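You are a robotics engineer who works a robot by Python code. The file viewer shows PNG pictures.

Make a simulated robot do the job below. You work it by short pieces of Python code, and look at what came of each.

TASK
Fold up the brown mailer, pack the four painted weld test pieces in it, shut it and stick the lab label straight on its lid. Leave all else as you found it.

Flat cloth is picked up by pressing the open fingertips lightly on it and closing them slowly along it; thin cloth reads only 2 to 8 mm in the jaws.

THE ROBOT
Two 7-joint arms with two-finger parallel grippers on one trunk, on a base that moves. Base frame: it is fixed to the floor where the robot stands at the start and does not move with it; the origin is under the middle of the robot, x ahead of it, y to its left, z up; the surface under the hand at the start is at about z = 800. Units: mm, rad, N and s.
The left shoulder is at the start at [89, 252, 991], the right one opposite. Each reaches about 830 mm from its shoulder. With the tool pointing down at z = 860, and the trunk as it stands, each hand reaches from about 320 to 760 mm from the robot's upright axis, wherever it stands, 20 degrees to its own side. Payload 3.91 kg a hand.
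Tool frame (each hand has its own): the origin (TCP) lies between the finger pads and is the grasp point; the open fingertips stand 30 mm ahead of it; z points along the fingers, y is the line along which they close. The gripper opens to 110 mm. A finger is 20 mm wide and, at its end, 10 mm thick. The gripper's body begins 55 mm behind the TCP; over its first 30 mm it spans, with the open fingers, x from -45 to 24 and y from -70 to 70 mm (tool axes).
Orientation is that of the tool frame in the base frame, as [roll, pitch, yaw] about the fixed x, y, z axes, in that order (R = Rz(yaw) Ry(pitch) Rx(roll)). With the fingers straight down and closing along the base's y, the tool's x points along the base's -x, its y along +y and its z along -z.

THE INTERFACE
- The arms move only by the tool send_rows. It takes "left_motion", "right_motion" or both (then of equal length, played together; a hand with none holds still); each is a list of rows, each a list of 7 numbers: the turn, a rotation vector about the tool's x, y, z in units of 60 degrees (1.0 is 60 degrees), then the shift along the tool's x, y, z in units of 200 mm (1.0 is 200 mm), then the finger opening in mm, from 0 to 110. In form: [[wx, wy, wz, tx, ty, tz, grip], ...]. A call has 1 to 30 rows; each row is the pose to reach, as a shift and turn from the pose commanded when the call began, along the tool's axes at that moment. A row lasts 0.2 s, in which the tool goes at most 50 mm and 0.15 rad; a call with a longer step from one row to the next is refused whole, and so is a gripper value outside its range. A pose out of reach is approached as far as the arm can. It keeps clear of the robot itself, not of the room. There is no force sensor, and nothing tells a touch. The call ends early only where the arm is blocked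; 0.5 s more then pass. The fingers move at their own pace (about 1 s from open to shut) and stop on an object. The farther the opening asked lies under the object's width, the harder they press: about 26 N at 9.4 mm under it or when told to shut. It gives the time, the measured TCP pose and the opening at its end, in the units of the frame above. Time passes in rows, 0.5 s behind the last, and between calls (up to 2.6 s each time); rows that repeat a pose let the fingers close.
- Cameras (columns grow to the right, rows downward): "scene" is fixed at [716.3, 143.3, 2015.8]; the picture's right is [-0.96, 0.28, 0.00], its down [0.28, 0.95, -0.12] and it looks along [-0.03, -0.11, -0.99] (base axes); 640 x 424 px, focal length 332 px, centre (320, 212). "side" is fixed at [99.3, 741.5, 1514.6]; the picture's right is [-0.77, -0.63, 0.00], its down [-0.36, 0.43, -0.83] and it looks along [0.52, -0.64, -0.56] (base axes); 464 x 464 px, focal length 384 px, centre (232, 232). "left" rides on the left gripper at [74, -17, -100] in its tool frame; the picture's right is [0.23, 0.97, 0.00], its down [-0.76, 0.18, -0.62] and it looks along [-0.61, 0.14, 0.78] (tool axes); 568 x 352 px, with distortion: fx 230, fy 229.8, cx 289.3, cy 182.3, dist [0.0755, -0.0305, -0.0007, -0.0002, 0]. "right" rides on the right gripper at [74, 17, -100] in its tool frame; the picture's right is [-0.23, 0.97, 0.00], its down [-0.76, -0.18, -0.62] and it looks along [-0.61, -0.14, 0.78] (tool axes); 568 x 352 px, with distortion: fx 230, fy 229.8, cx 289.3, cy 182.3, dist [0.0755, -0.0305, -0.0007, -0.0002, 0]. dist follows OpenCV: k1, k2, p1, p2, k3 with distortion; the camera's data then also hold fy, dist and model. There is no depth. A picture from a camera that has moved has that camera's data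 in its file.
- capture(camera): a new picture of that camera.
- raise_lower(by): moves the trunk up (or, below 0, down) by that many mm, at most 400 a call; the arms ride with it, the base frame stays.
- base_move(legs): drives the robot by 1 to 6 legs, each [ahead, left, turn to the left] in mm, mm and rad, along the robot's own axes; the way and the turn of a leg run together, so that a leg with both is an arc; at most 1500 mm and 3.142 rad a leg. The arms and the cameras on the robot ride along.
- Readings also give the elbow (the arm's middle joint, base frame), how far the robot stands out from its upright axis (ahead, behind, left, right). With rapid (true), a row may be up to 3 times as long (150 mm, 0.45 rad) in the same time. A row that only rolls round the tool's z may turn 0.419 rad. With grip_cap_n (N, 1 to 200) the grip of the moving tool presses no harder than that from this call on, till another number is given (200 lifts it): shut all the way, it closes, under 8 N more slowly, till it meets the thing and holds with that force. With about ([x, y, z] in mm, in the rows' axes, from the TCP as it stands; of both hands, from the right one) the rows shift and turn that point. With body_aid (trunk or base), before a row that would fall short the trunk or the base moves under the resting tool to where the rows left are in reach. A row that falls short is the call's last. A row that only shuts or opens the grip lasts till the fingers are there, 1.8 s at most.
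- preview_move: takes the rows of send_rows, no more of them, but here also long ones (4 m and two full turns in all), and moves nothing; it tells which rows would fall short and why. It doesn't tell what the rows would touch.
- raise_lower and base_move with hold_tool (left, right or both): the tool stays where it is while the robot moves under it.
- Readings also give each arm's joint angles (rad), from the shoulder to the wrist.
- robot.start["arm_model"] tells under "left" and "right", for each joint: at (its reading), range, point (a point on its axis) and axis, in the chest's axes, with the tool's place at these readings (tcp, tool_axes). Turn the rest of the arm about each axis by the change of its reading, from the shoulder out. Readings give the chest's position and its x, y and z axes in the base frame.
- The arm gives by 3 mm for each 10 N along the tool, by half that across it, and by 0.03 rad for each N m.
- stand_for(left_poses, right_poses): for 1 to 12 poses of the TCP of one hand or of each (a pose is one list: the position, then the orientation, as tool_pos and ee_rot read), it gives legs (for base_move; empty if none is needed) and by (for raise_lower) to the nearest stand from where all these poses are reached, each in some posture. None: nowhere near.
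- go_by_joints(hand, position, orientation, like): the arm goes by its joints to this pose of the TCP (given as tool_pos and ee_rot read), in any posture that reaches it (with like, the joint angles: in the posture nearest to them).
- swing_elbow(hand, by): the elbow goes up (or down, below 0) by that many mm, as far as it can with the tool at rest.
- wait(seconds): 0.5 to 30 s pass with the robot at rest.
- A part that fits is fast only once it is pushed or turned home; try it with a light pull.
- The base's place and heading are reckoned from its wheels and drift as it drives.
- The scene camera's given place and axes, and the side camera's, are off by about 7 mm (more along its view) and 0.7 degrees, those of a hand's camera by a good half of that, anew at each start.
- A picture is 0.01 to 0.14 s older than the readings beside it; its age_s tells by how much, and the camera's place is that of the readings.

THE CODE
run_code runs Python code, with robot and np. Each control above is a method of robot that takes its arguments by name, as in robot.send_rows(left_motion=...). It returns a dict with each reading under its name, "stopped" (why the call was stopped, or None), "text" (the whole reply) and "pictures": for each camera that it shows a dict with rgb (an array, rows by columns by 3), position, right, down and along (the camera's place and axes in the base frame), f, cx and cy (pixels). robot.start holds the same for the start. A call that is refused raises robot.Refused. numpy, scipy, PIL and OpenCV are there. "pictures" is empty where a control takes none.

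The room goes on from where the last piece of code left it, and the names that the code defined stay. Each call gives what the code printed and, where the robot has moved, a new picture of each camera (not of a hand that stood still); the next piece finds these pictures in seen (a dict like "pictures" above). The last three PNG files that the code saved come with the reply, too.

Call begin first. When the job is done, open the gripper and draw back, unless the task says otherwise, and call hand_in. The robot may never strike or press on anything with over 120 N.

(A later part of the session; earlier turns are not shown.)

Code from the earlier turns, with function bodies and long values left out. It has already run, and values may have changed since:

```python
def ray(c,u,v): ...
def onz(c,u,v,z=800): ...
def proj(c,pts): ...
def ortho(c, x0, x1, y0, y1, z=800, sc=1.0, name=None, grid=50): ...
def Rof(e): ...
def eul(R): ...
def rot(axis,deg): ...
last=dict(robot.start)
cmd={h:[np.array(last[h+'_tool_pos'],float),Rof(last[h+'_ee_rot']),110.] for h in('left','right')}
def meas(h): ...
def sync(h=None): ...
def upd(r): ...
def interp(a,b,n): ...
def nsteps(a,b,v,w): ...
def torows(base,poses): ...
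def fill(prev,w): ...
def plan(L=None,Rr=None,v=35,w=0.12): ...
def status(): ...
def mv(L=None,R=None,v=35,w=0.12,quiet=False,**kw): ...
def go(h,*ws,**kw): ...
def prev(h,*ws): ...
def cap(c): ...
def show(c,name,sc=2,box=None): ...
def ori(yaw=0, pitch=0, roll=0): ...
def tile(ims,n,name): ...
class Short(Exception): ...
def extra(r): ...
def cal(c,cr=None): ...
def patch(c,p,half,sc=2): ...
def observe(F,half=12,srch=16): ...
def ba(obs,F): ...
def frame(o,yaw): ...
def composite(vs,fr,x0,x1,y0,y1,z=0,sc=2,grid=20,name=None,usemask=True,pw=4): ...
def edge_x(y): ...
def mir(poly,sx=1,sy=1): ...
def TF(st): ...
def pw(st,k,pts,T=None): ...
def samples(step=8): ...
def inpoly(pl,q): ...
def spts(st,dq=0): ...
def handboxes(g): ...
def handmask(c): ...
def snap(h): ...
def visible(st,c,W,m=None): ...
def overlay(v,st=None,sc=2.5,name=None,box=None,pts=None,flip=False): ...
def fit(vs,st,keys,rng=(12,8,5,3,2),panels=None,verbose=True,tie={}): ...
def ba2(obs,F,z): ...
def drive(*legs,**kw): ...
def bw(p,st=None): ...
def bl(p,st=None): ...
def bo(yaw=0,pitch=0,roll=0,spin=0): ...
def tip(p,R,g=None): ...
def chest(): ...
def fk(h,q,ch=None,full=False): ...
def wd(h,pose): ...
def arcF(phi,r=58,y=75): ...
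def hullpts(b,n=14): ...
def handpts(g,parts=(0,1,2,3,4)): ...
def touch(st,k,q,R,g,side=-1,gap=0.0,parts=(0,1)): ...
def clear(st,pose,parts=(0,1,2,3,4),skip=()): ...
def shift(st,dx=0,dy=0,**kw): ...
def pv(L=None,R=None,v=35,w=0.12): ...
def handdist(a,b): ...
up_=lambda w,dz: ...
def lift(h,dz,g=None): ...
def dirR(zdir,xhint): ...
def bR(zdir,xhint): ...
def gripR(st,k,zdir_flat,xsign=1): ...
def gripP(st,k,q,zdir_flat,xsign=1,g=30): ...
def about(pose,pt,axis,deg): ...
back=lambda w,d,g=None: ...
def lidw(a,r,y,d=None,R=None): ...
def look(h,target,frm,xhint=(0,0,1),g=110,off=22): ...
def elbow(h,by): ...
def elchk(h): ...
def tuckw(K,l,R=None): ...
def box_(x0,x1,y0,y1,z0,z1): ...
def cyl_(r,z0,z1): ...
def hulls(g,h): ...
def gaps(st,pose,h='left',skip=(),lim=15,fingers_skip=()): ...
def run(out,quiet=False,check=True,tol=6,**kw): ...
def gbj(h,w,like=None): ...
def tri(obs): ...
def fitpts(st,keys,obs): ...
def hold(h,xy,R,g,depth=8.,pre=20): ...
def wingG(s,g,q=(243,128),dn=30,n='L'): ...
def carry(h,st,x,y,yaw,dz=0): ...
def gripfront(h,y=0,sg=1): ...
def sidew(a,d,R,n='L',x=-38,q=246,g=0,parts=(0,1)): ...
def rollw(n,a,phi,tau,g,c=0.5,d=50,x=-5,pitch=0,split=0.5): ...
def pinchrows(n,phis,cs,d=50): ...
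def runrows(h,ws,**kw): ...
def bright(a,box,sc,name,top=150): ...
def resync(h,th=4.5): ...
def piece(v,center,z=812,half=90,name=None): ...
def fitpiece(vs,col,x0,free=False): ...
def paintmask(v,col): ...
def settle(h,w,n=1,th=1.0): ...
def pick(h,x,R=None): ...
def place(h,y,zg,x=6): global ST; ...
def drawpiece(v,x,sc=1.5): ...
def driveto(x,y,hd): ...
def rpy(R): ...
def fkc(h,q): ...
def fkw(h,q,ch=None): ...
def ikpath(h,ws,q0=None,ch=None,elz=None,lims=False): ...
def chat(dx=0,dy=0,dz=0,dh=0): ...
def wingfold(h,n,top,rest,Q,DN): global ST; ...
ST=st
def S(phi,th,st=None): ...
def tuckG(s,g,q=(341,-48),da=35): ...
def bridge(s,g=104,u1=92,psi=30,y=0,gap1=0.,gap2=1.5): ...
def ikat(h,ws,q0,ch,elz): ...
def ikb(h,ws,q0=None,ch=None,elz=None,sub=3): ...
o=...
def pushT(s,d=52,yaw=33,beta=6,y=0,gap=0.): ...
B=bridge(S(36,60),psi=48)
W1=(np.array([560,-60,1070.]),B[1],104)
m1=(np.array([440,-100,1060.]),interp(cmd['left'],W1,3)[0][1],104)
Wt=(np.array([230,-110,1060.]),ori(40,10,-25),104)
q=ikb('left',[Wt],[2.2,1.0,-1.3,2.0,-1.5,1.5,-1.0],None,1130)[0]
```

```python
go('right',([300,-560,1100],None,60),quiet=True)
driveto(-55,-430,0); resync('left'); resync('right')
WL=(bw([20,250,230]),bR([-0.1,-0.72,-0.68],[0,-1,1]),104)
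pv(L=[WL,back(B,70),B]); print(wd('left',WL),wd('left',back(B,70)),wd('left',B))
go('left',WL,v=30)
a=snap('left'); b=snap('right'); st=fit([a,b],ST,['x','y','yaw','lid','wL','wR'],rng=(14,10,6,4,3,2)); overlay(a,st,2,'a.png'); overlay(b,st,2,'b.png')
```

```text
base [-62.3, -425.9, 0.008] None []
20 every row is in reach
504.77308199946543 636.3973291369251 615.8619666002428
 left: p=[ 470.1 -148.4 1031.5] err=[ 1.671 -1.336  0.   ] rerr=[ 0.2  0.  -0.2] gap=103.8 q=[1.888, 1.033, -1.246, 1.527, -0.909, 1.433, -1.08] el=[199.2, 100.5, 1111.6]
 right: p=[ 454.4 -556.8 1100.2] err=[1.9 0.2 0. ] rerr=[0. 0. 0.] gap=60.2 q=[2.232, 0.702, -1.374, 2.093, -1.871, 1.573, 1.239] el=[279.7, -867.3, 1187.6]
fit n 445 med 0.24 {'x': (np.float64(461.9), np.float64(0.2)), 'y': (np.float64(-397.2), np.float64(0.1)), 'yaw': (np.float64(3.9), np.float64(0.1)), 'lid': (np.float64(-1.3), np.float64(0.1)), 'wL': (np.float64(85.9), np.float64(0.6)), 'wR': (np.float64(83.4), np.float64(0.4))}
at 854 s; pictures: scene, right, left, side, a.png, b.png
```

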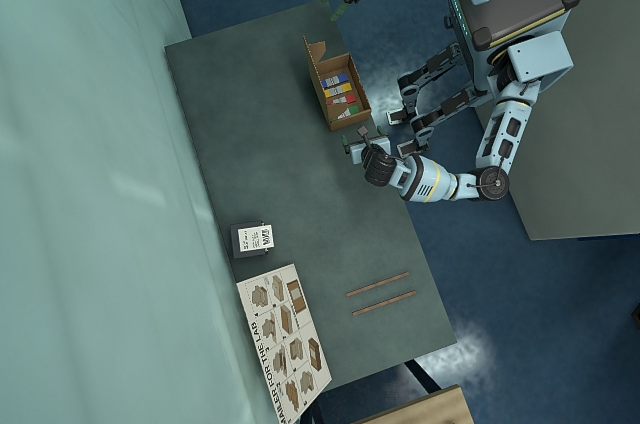

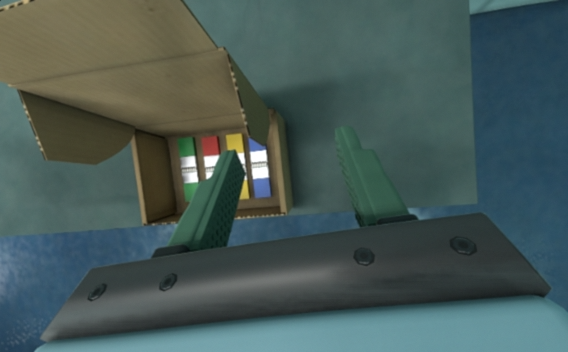

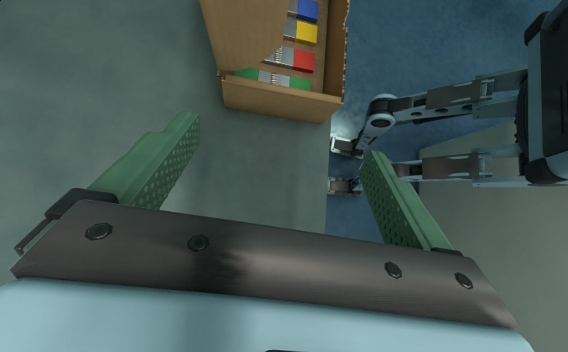

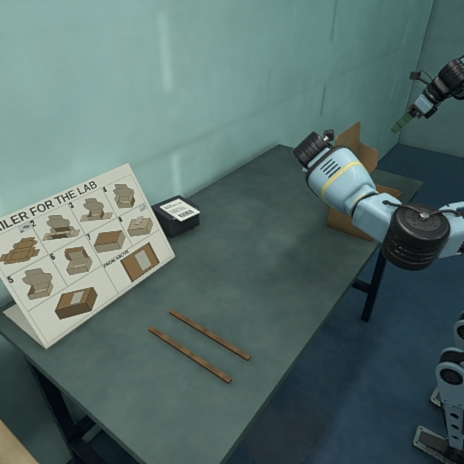

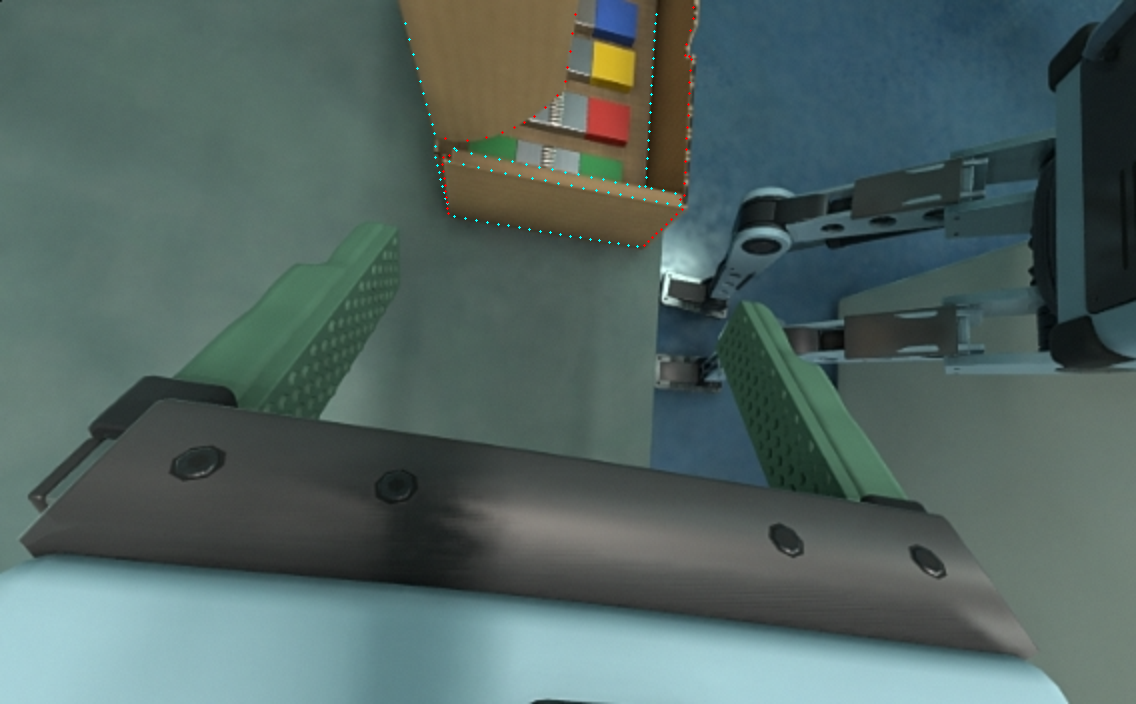

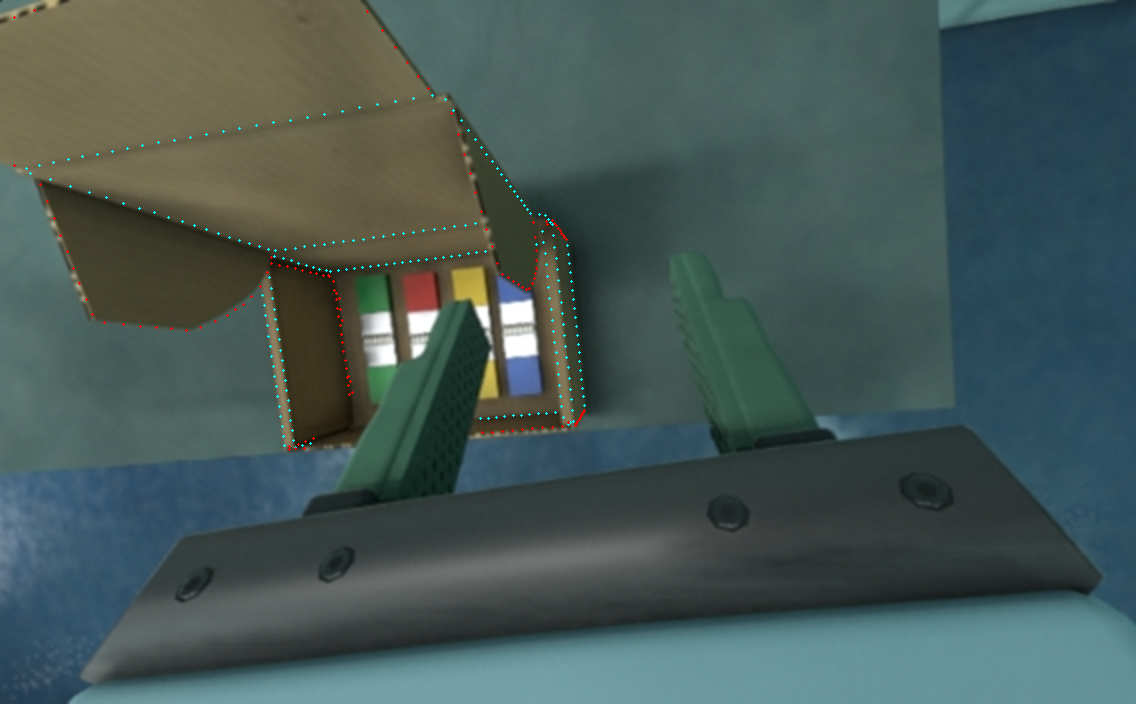

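```python
ST=st
G=tuckG(ST,50); P0=back(G,65); mid=(np.array([510,-560,1150.]),interp(cmd['right'],P0,2)[0][1],60)
for a_,b_ in ((cmd['right'],mid),(mid,P0)):
  for w_ in interp(a_,b_,8):
    g_=gaps(ST,w_,'right',lim=15)
    if g_: print(g_)
print(wd('right',P0),handdist(cmd['left'],P0))
go('right',mid,P0,v=25)
a=snap('right'); b=snap('left'); st=fit([a,b],ST,['x','y','yaw','lid','tuck'],rng=(8,6,4,3,2)); overlay(a,st,2.5,'a.png')
ph0=180-ST['K']-ST['lid']
pv(R=[G]+[tuckG(S(*a_),50) for a_ in ((ph0,35),(ph0,70),(ph0,100),(70,80),(50,60),(36,48))])
```

```text
609.0328007135835 312.7
 left: p=[ 470.1 -148.7 1031.6] err=[ 1.671 -1.636  0.1  ] rerr=[ 0.3 -0.2 -0.1] gap=103.8 q=[1.895, 1.033, -1.241, 1.531, -0.911, 1.436, -1.075] el=[199.7, 96.6, 1106.5]
 right: p=[ 572.7 -492.8 1140.3] err=[ 0.94  -0.434 -1.547] rerr=[ 0.1 -0.2  0.1] gap=50.5 q=[2.182, 0.251, -1.171, 0.834, -1.211, 1.679, -0.895] el=[339.1, -729.7, 1180.0]
fit n 435 med 0.23 {'x': (np.float64(460.7), np.float64(0.2)), 'y': (np.float64(-397.4), np.float64(0.1)), 'yaw': (np.float64(3.8), np.float64(0.1)), 'lid': (np.float64(-1.9), np.float64(0.2)), 'tuck': (np.float64(2.1), np.float64(0.6))}
24 every row is in reach
at 857 s; pictures: scene, right, side, a.png
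```

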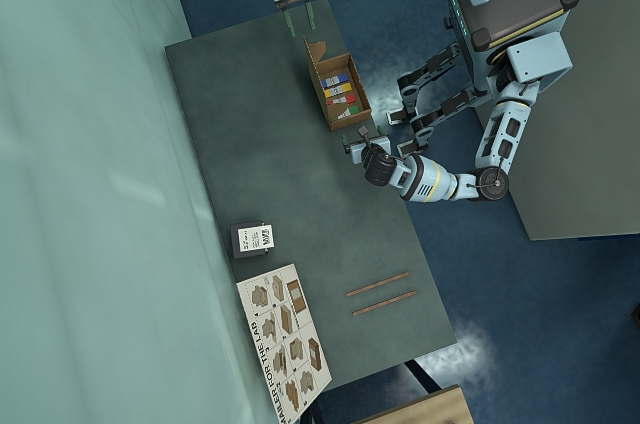

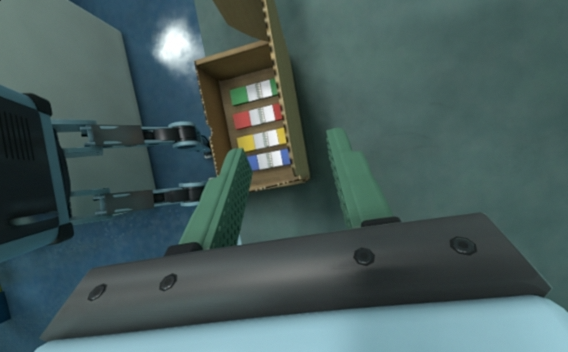

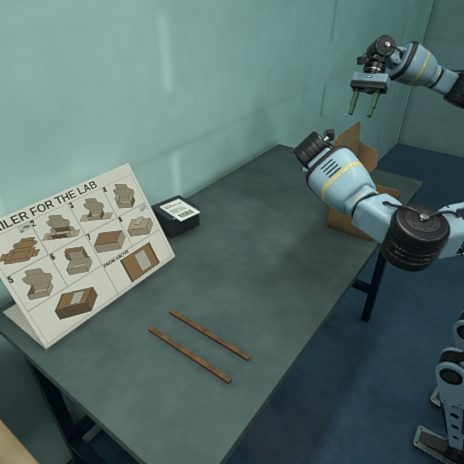

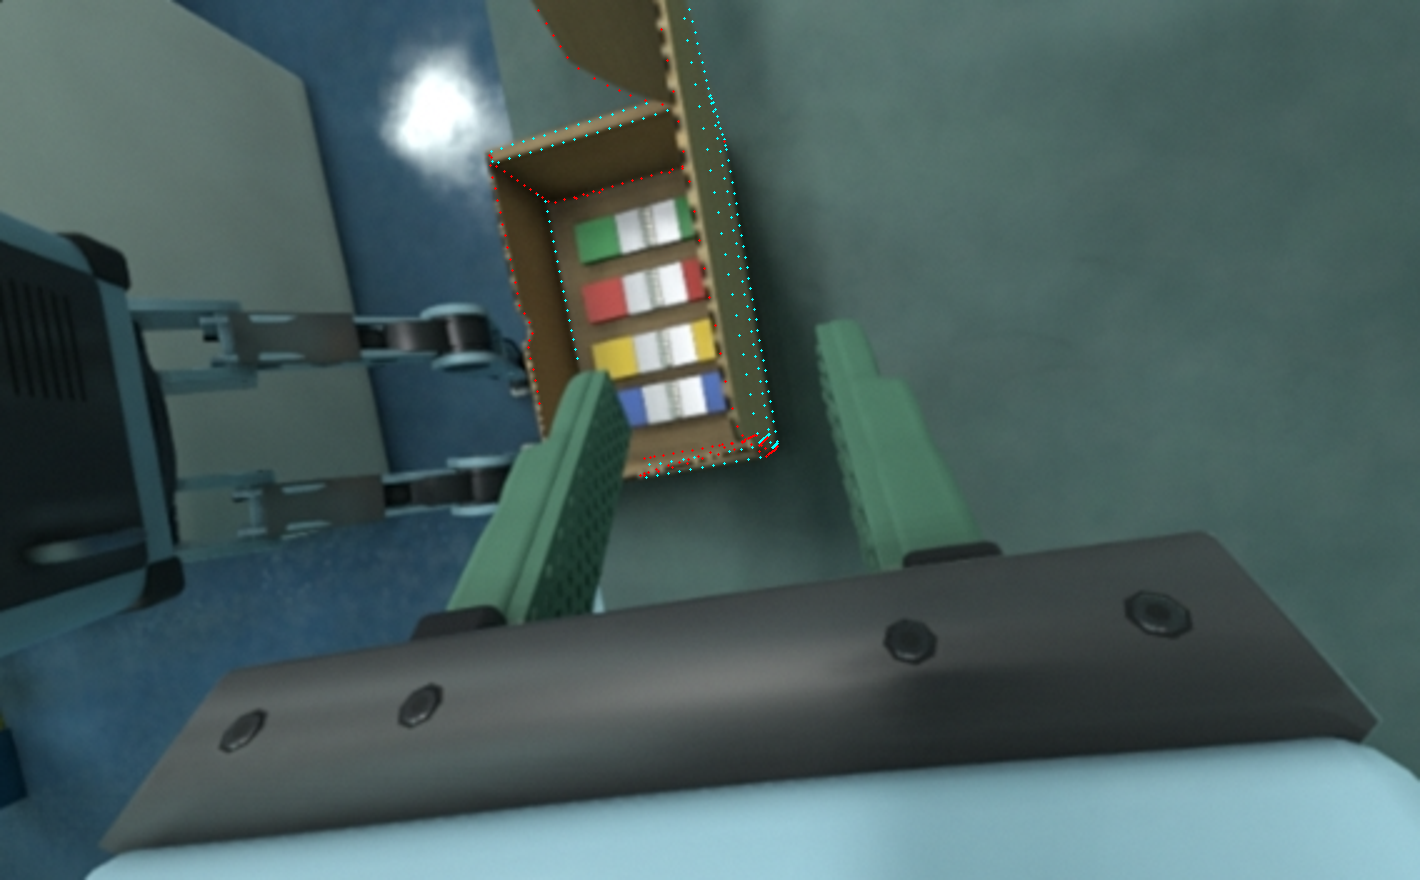

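```python
ST=st; ph0=180-ST['K']-ST['lid']
G=tuckG(ST,40); go('right',back(G,45),v=15,quiet=True); go('right',G,v=12,quiet=True); print(meas('right')[0]-G[0])
go('right',(None,None,0),quiet=True); print('gap',last['right_finger_gap'])
go('right',*[tuckG(S(ph0-4*min(1,th/40),th),0) for th in np.linspace(6,55,13)],v=15,w=0.08)
a=snap('right'); b=snap('left'); st=fit([a,b],S(ph0-4,55),['x','y','yaw','K','lid','tuck'],rng=(8,6,4,3,2)); overlay(a,st,2,'a.png')
```

```text
[ 2.474 -0.4   -0.019]
gap 2.3
 left: p=[ 469.8 -148.1 1031.4] err=[ 1.371 -1.036 -0.1  ] rerr=[ 0.2 -0.2 -0. ] gap=103.8 q=[1.89, 1.033, -1.243, 1.529, -0.911, 1.435, -1.079] el=[197.8, 95.2, 1106.3]
 right: p=[ 500.7 -461.5 1065.9] err=[-0.25  -1.403  1.859] rerr=[-0.3  0.1 -0.1] gap=2.3 q=[1.881, 0.677, -1.278, 2.037, -2.231, 0.92, -0.456] el=[289.7, -861.4, 1090.7]
fit n 365 med 0.25 {'x': (np.float64(461.5), np.float64(0.1)), 'y': (np.float64(-395.2), np.float64(0.1)), 'yaw': (np.float64(3.3), np.float64(0.1)), 'K': (np.float64(88.1), np.float64(0.4)), 'lid': (np.float64(-0.6), np.float64(0.6)), 'tuck': (np.float64(56.5), np.float64(0.4))}
at 864 s; pictures: scene, right, side, a.png
```

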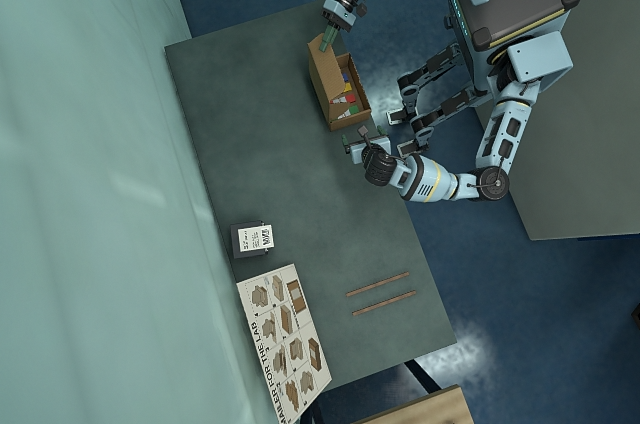

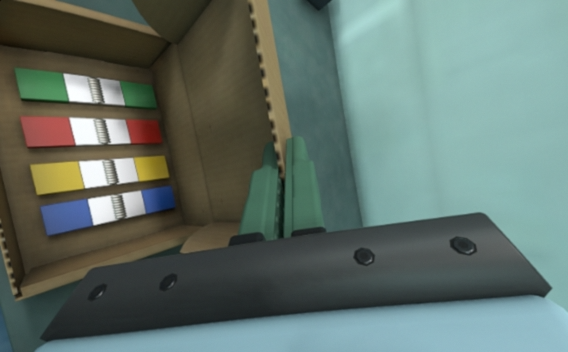

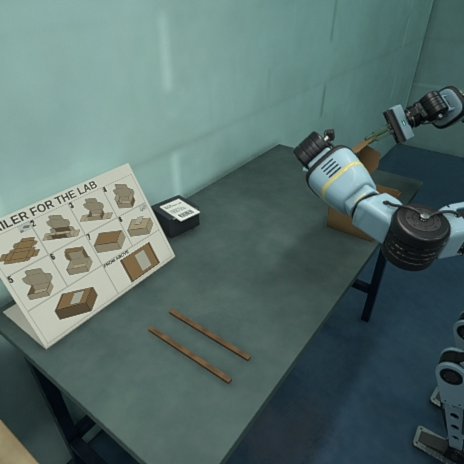

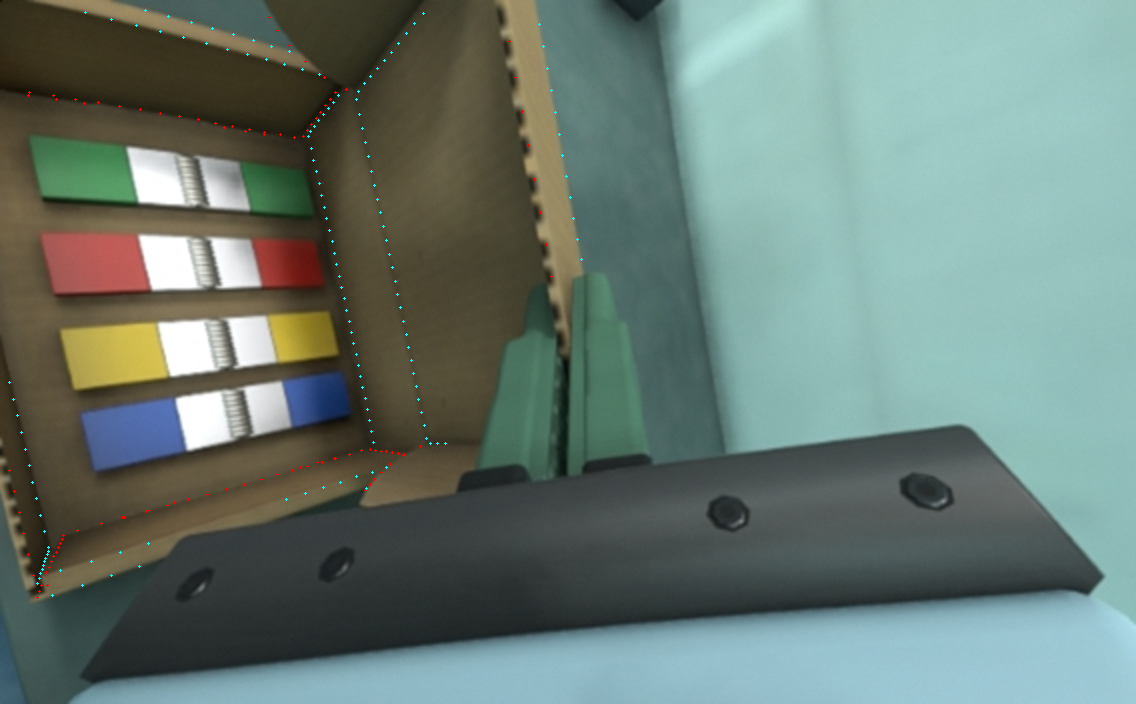

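```python
ph1=ph0-4
go('right',*[tuckG(S(ph1,th),0) for th in np.linspace(58,100,12)],v=15,w=0.08)
a=snap('right'); b=snap('left'); st=fit([a,b],S(ph1,100),['x','y','yaw','K','lid','tuck'],rng=(8,6,4,3,2))
go('right',*[tuckG(S(ph,100-(ph1-ph)*0.92),0) for ph in np.linspace(ph1-2.5,62,12)],v=10,w=0.08)
a=snap('right'); b=snap('left'); st=fit([a,b],S(62,73),['x','y','yaw','K','lid','tuck','wL','wR'],rng=(8,6,4,3,2)); overlay(a,st,2,'a.png'); overlay(b,st,2,'b.png')
```

```text
left: p=[ 470.  -148.  1031.4] err=[ 1.571 -0.936 -0.1  ] rerr=[ 0.2 -0.2 -0. ] gap=103.8 q=[1.895, 1.033, -1.239, 1.531, -0.911, 1.436, -1.075] el=[195.1, 98.0, 1104.9]
 right: p=[ 489.7 -460.2 1019. ] err=[0.332 0.671 1.423] rerr=[ 0.2 -0.   0.7] gap=2.2 q=[0.867, 0.325, -0.572, 2.096, -2.855, 0.508, -1.41] el=[155.0, -769.8, 838.6]
fit n 189 med 0.24 {'x': (np.float64(465.9), np.float64(0.2)), 'y': (np.float64(-394.6), np.float64(0.2)), 'yaw': (np.float64(4.8), np.float64(0.1)), 'K': (np.float64(86.9), np.float64(0.4)), 'lid': (np.float64(3.0), np.float64(0.7)), 'tuck': (np.float64(97.9), np.float64(0.4))}
 left: p=[ 469.8 -148.3 1031.5] err=[ 1.371 -1.236  0.   ] rerr=[ 0.2 -0.2 -0. ] gap=103.8 q=[1.894, 1.033, -1.241, 1.531, -0.911, 1.436, -1.075] el=[195.1, 98.0, 1104.9]
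 right: p=[ 417.  -466.8  999.7] err=[ 0.709 -1.043  1.996] rerr=[ 0.2 -0.8  0.4] gap=2.3 q=[0.517, 0.154, -0.421, 2.288, -2.667, 0.524, -1.902] el=[49.9, -714.9, 798.7]
fit n 247 med 0.22 {'x': (np.float64(465.5), np.float64(0.2)), 'y': (np.float64(-395.0), np.float64(0.1)), 'yaw': (np.float64(4.3), np.float64(0.1)), 'K': (np.float64(94.4), np.float64(0.3)), 'lid': (np.float64(19.3), np.float64(0.5)), 'tuck': (np.float64(79.1), np.float64(0.5)), 'wL': (np.float64(84.0), np.float64(0.5)), 'wR': (np.float64(86.3), np.float64(2.0))}
at 869 s; pictures: scene, right, side, a.png, b.png
```

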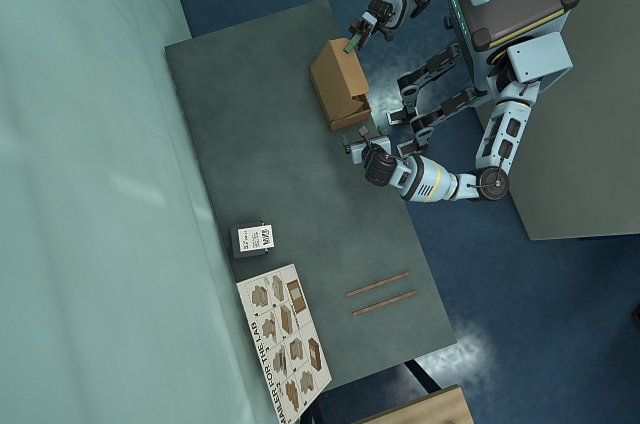

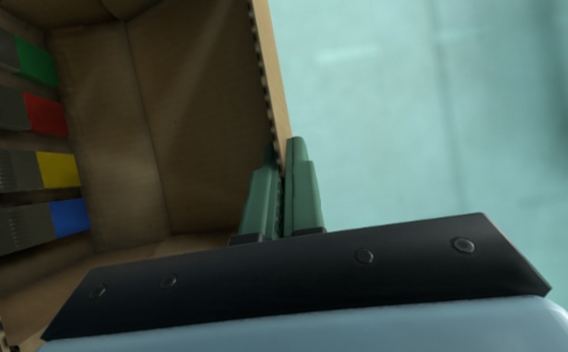

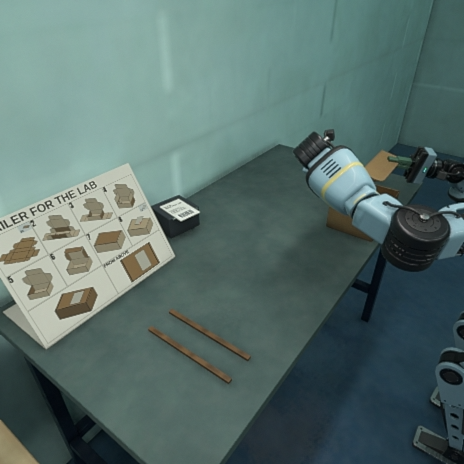

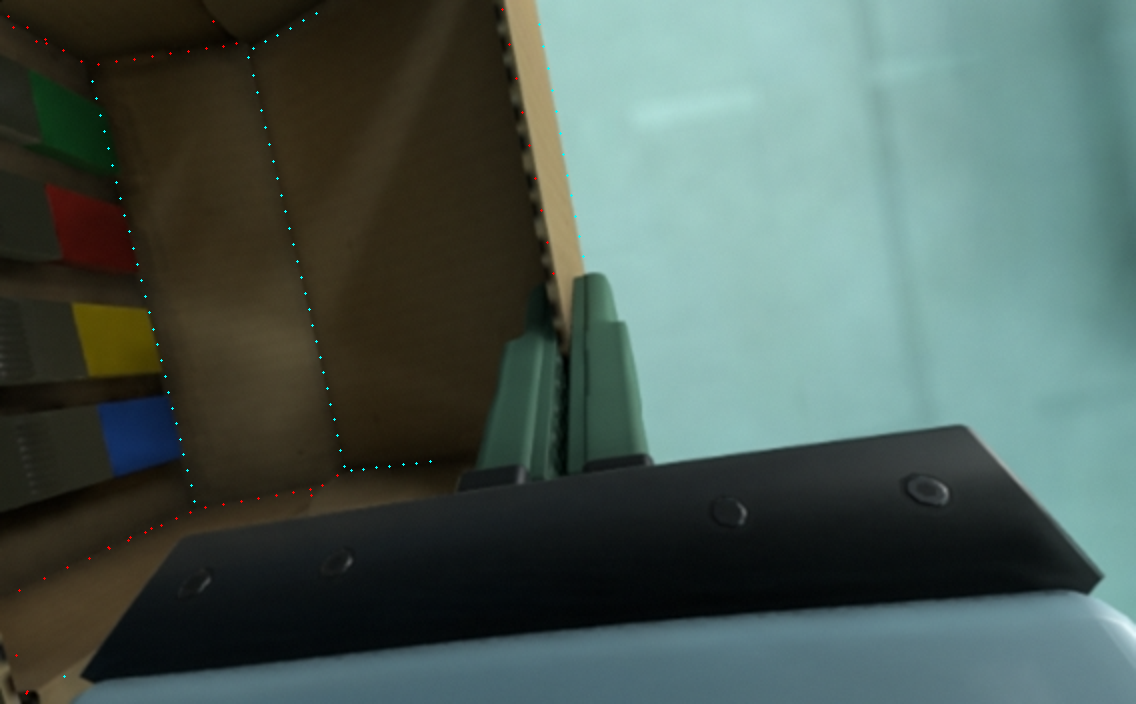

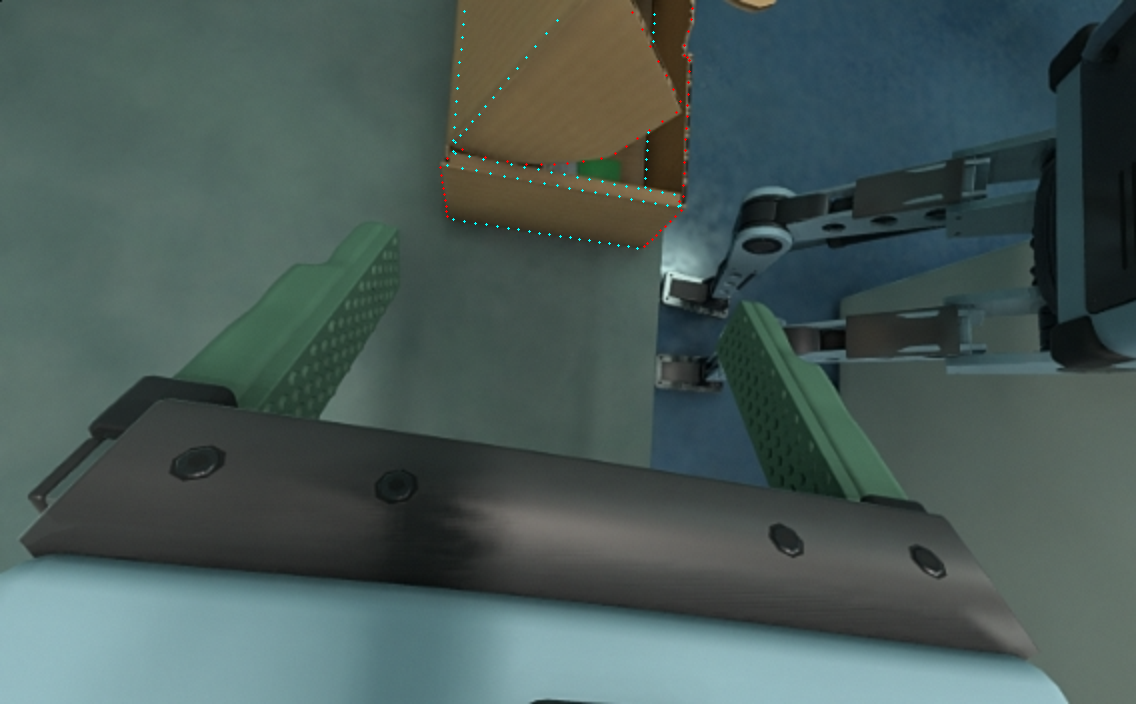

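```python
go('right',*[tuckG(S(ph,100-(ph1-ph)*0.92),0) for ph in np.linspace(60,46,8)],v=8,w=0.08)
a=snap('right'); b=snap('left'); st=fit([a,b],dict(st,K=91,lid=180-91-48,tuck=60),['x','y','yaw','K','lid','tuck','wL','wR'],rng=(10,8,6,4,3,2)); overlay(a,st,2,'a.png'); overlay(b,st,4,'b.png',box=(180,0,420,150))
```

```text
left: p=[ 469.7 -148.2 1031.7] err=[ 1.271 -1.136  0.2  ] rerr=[ 0.2 -0.2 -0.1] gap=103.8 q=[1.895, 1.033, -1.241, 1.531, -0.911, 1.436, -1.075] el=[195.1, 98.0, 1104.9]
 right: p=[ 383.8 -469.2  975.2] err=[ 0.598 -1.231  3.161] rerr=[ 0.2 -0.8  0.3] gap=2.3 q=[0.36, 0.145, -0.412, 2.328, -2.564, 0.44, -2.1] el=[-0.5, -714.7, 797.3]
fit n 294 med 0.22 {'x': (np.float64(466.0), np.float64(0.2)), 'y': (np.float64(-395.2), np.float64(0.1)), 'yaw': (np.float64(4.6), np.float64(0.1)), 'K': (np.float64(94.3), np.float64(0.2)), 'lid': (np.float64(36.9), np.float64(0.3)), 'tuck': (np.float64(61.6), np.float64(0.3)), 'wL': (np.float64(87.2), np.float64(0.5)), 'wR': (np.float64(85.8), np.float64(0.8))}
at 871 s; pictures: scene, right, side, a.png, b.png
```

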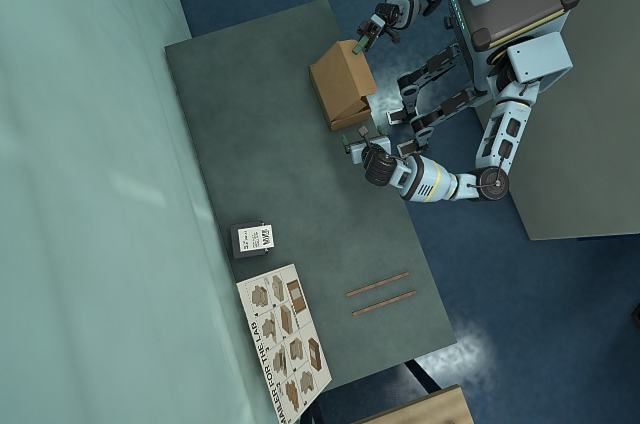

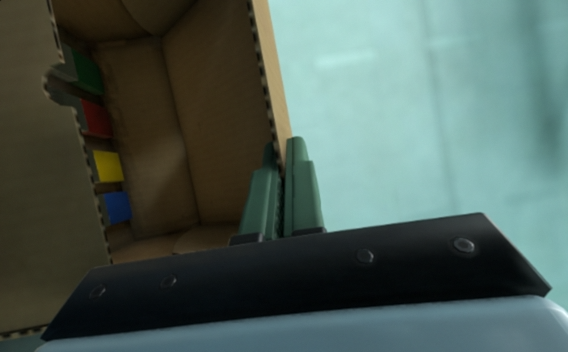

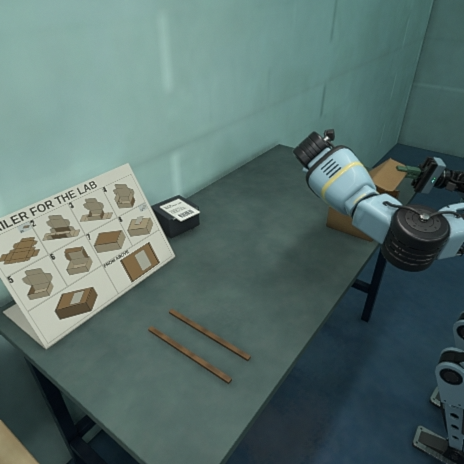

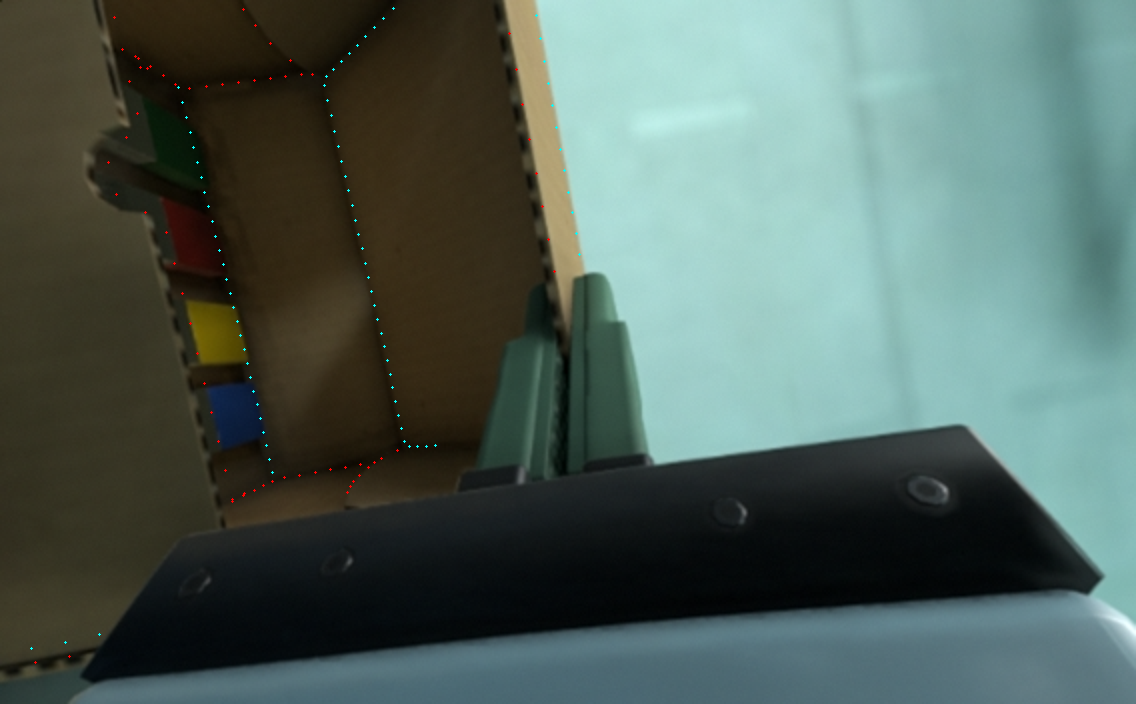

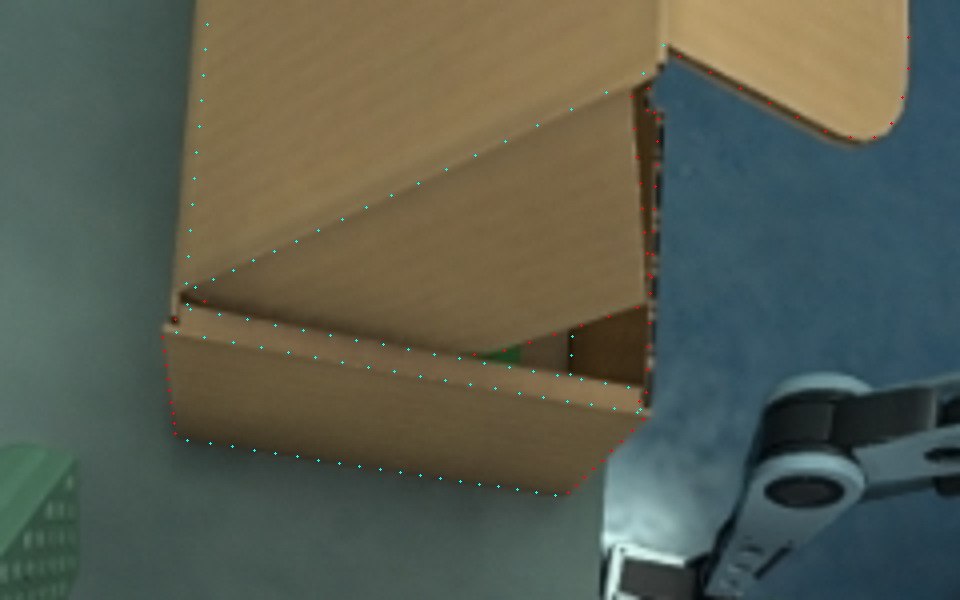

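```python
go('right',*[tuckG(S(ph,100-(ph1-ph)*0.92),0) for ph in np.linspace(44,36,5)],v=8,w=0.08)
sB=dict(st,K=92.5,lid=180-92.5-38,tuck=52)
def bridge(s,g=104,u1=88,psi=48,y=0,gap1=0.,gap2=1.5,Kback=86.5):
    T=TF(s); P1=pw(s,'lid',[154.5+u1,y,-1.5-gap1],T)
    zs=np.linspace(5,76,400); K_=pw(dict(s,K=Kback),'K',np.c_[77.5+zs,np.full_like(zs,y),np.full_like(zs,-1.5-gap2)])
    P2=K_[np.argmin(abs(np.linalg.norm(K_-P1,axis=1)-g))]
    e=(P2-P1)/np.linalg.norm(P2-P1); yb=T['base'][0][:,1]; n=np.cross(e,yb); n*=-np.sign(n[2])
    z=n*np.cos(np.radians(psi))-yb*np.sin(np.radians(psi)); x=np.cross(e,z); 
    if x@yb>0: x=-x
    R=np.stack([x,np.cross(z,x),z],1); xc=9*np.sign(x@n)
    return ((P1+P2)/2-xc*x-30*z,R,g)
B=bridge(sB,g=106); print(bl(B[0]+B[1]@[0,53,30]),bl(B[0]+B[1]@[0,-53,30]),wd('left',B))
P1_=(B[0]+[0,70,75],B[1],106); print(wd('left',P1_))
for w_ in interp(cmd['left'],P1_,8):
    g_=gaps(sB,w_,'left',lim=25)
    if g_: print(g_)
go('left',P1_,v=25)
a=snap('right'); b=snap('left'); st=fit([b],sB,['x','y','yaw','K','lid','tuck'],rng=(10,8,6,4,3,2)); overlay(b,st,2.5,'b.png')
st2=fit([a],st,['x','y','yaw','K','lid','tuck'],rng=(10,8,6,4,3,2)); overlay(a,st2,2,'a.png')
```

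```text
left: p=[ 468.9 -148.7 1031.7] err=[ 0.471 -1.636  0.2  ] rerr=[ 0.2 -0.2 -0.1] gap=103.8 q=[1.894, 1.033, -1.241, 1.531, -0.911, 1.436, -1.075] el=[195.2, 100.0, 1106.9]
 right: p=[ 365.  -471.   955.4] err=[-1.447 -1.911  3.75 ] rerr=[ 0.3 -1.1  0.2] gap=2.3 q=[0.283, 0.183, -0.431, 2.316, -2.471, 0.333, -2.229] el=[-26.7, -726.8, 799.1]
[ 15.714  -3.992 137.249] [94.244 -2.88  66.06 ] 609.167436372716
597.36949603667
 left: p=[ 526.1 -303.8  993. ] err=[-1.322  0.085 -0.028] rerr=[-0.3 -0.2  0. ] gap=105.8 q=[1.873, 0.468, -1.321, 0.958, -0.744, 1.597, -0.656] el=[315.6, -48.4, 1078.4]
 right: p=[ 364.9 -471.   955. ] err=[-1.547 -1.911  3.35 ] rerr=[ 0.5 -1.1  0.2] gap=2.3 q=[0.281, 0.183, -0.431, 2.316, -2.47, 0.332, -2.229] el=[-26.7, -726.8, 799.1]
fit n 143 med 0.19 {'x': (np.float64(465.6), np.float64(0.2)), 'y': (np.float64(-392.7), np.float64(0.2)), 'yaw': (np.float64(5.2), np.float64(0.1)), 'K': (np.float64(93.7), np.float64(0.2)), 'lid': (np.float64(46.9), np.float64(0.3)), 'tuck': (np.float64(54.2), np.float64(0.4))}
fit n 111 med 0.24 {'x': (np.float64(463.2), np.float64(0.2)), 'y': (np.float64(-394.2), np.float64(0.2)), 'yaw': (np.float64(4.3), np.float64(0.1)), 'K': (np.float64(92.5), np.float64(0.5)), 'lid': (np.float64(48.3), np.float64(0.5)), 'tuck': (np.float64(53.9), np.float64(0.5))}
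at 875 s; pictures: scene, right, left, side, b.png, a.png
```

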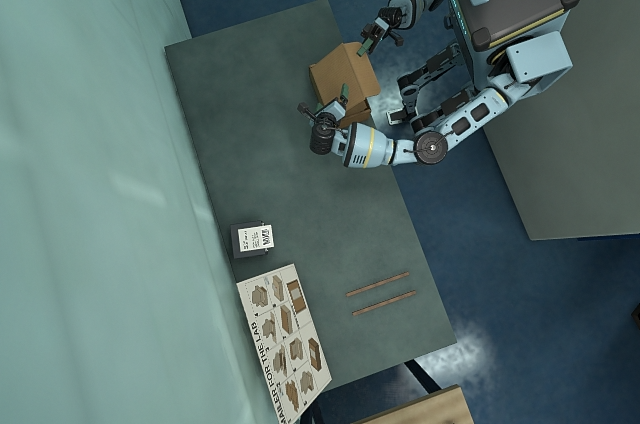

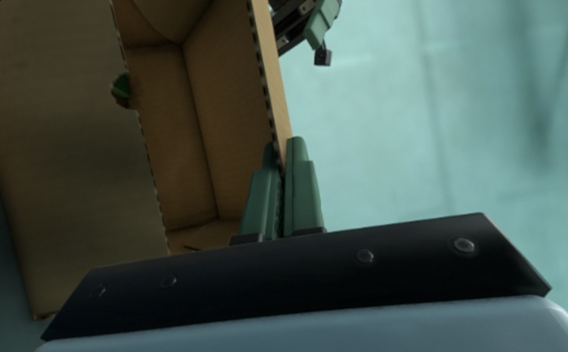

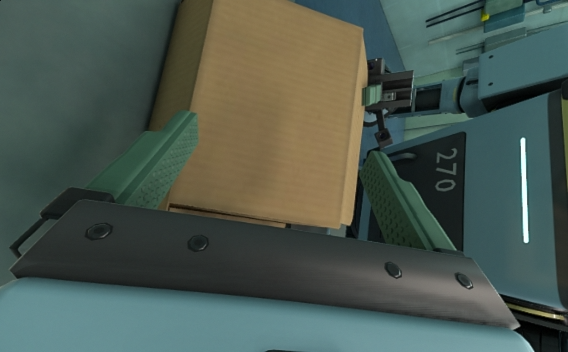

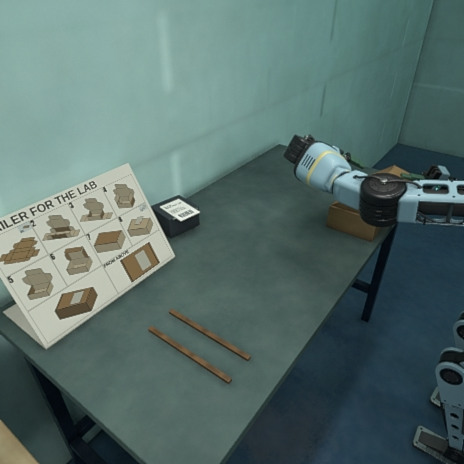

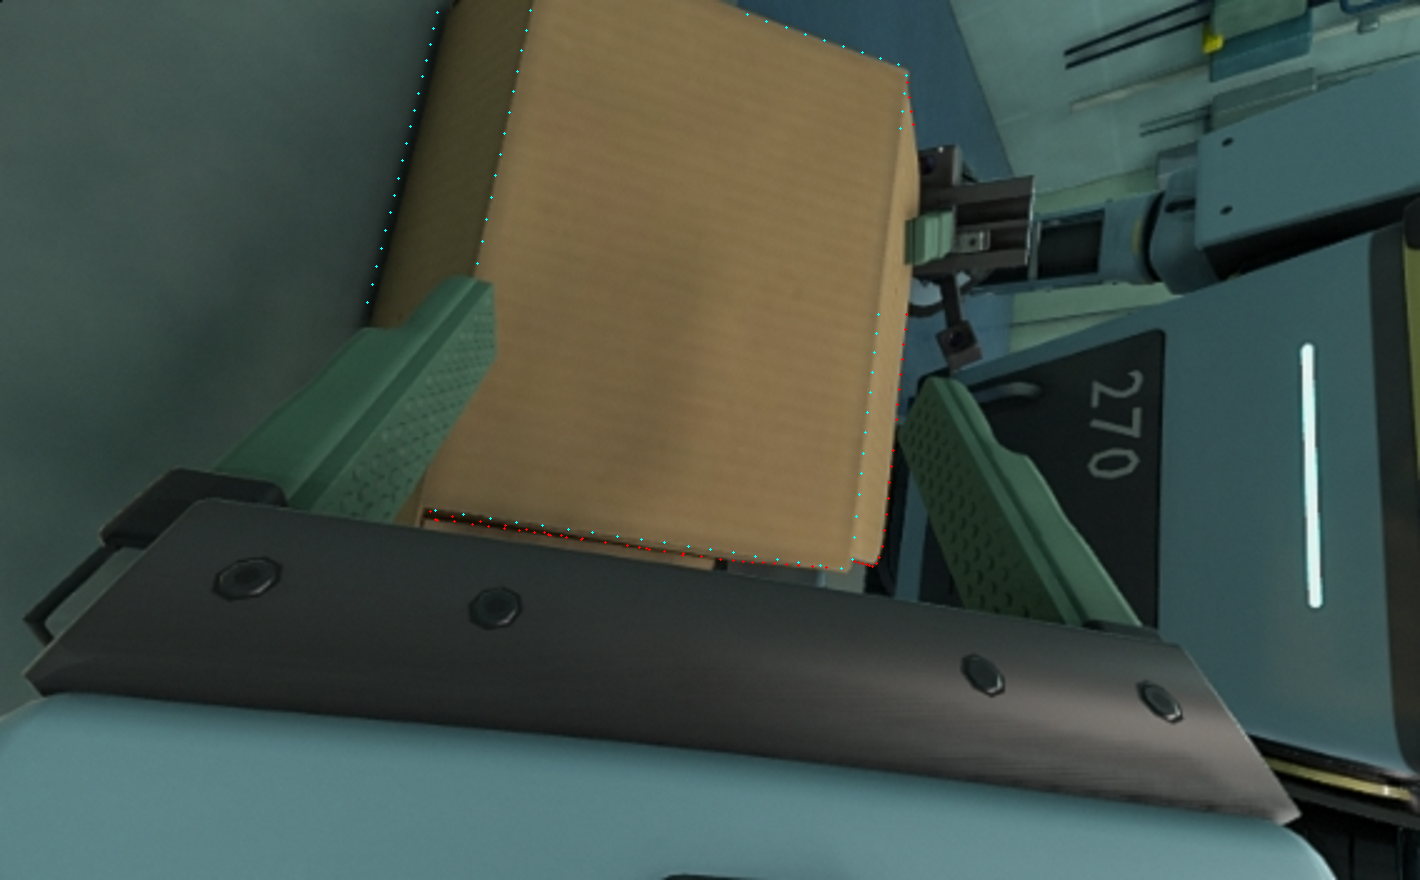

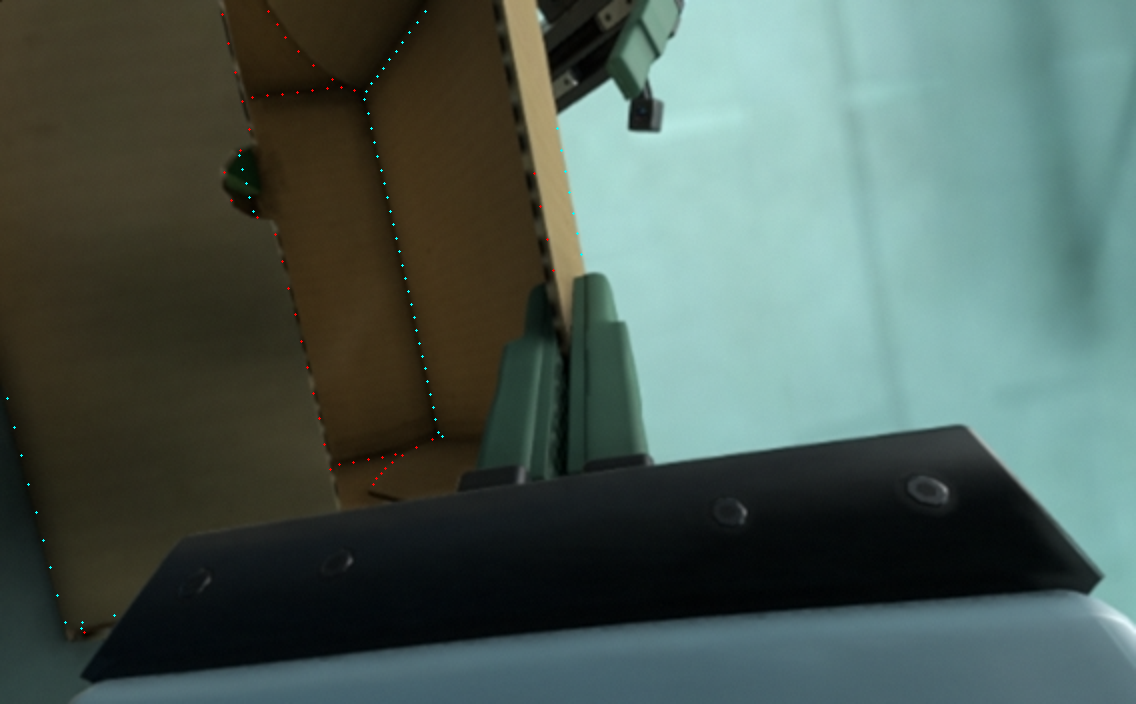

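```python
st=fit([a,b],st2,['x','y','yaw','K','lid','tuck'],rng=(4,3,2)); ST=st
ph=180-st['K']-st['lid']; print('phi',ph)
B=bridge(S(ph,54),g=106,u1=84,gap1=-1.5); print(bl(B[0]+B[1]@[0,53,30]),bl(B[0]+B[1]@[0,-53,30]),wd('left',B))
pre=(B[0]+bR([0,0,1],[1,0,0])@[14,8,22],B[1],106)
print(gaps(ST,pre,'left',lim=40),gaps(ST,B,'left',lim=20))
o=settle('left',pre); go('left',(B[0]+o,B[1],106),v=6); print(meas('left')[0]-B[0])
a=snap('right'); b=snap('left'); st=fit([a,b],ST,['x','y','yaw','K','lid','tuck'],rng=(4,3,2)); overlay(b,st,2,'b.png')
```

```text
fit n 265 med 0.21 {'x': (np.float64(462.8), np.float64(0.2)), 'y': (np.float64(-394.1), np.float64(0.1)), 'yaw': (np.float64(4.6), np.float64(0.1)), 'K': (np.float64(91.6), np.float64(0.2)), 'lid': (np.float64(49.2), np.float64(0.2)), 'tuck': (np.float64(53.8), np.float64(0.3))}
phi 39.202512497956576
[ 15.092  -6.022 134.685] [88.591 -6.022 58.305] 617.8241641677743
{'K': 13.2, 'lid': 15.0, 'wL': 39.1} {'K': 4.1, 'lid': -0.9}
 left: p=[ 528.6 -372.9  912.1] err=[ 0.975 -0.304  0.186] rerr=[ 0.2 -0.2  0.1] gap=105.8 q=[1.766, 0.257, -1.351, 0.74, -0.78, 1.555, -0.735] el=[322.5, -116.6, 1043.7]
 right: p=[ 366.9 -471.5  954.3] err=[ 0.453 -2.411  2.65 ] rerr=[ 0.3 -0.9  0.3] gap=2.3 q=[0.281, 0.183, -0.431, 2.316, -2.47, 0.332, -2.229] el=[-26.7, -726.8, 799.1]
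[ 0.975 -0.304  0.186]
fit n 147 med 0.13 {'x': (np.float64(463.0), np.float64(0.2)), 'y': (np.float64(-394.8), np.float64(0.2)), 'yaw': (np.float64(4.6), np.float64(0.1)), 'K': (np.float64(91.4), np.float64(0.2)), 'lid': (np.float64(49.9), np.float64(0.2)), 'tuck': (np.float64(52.5), np.float64(0.4))}
at 878 s; pictures: scene, left, side, b.png
```

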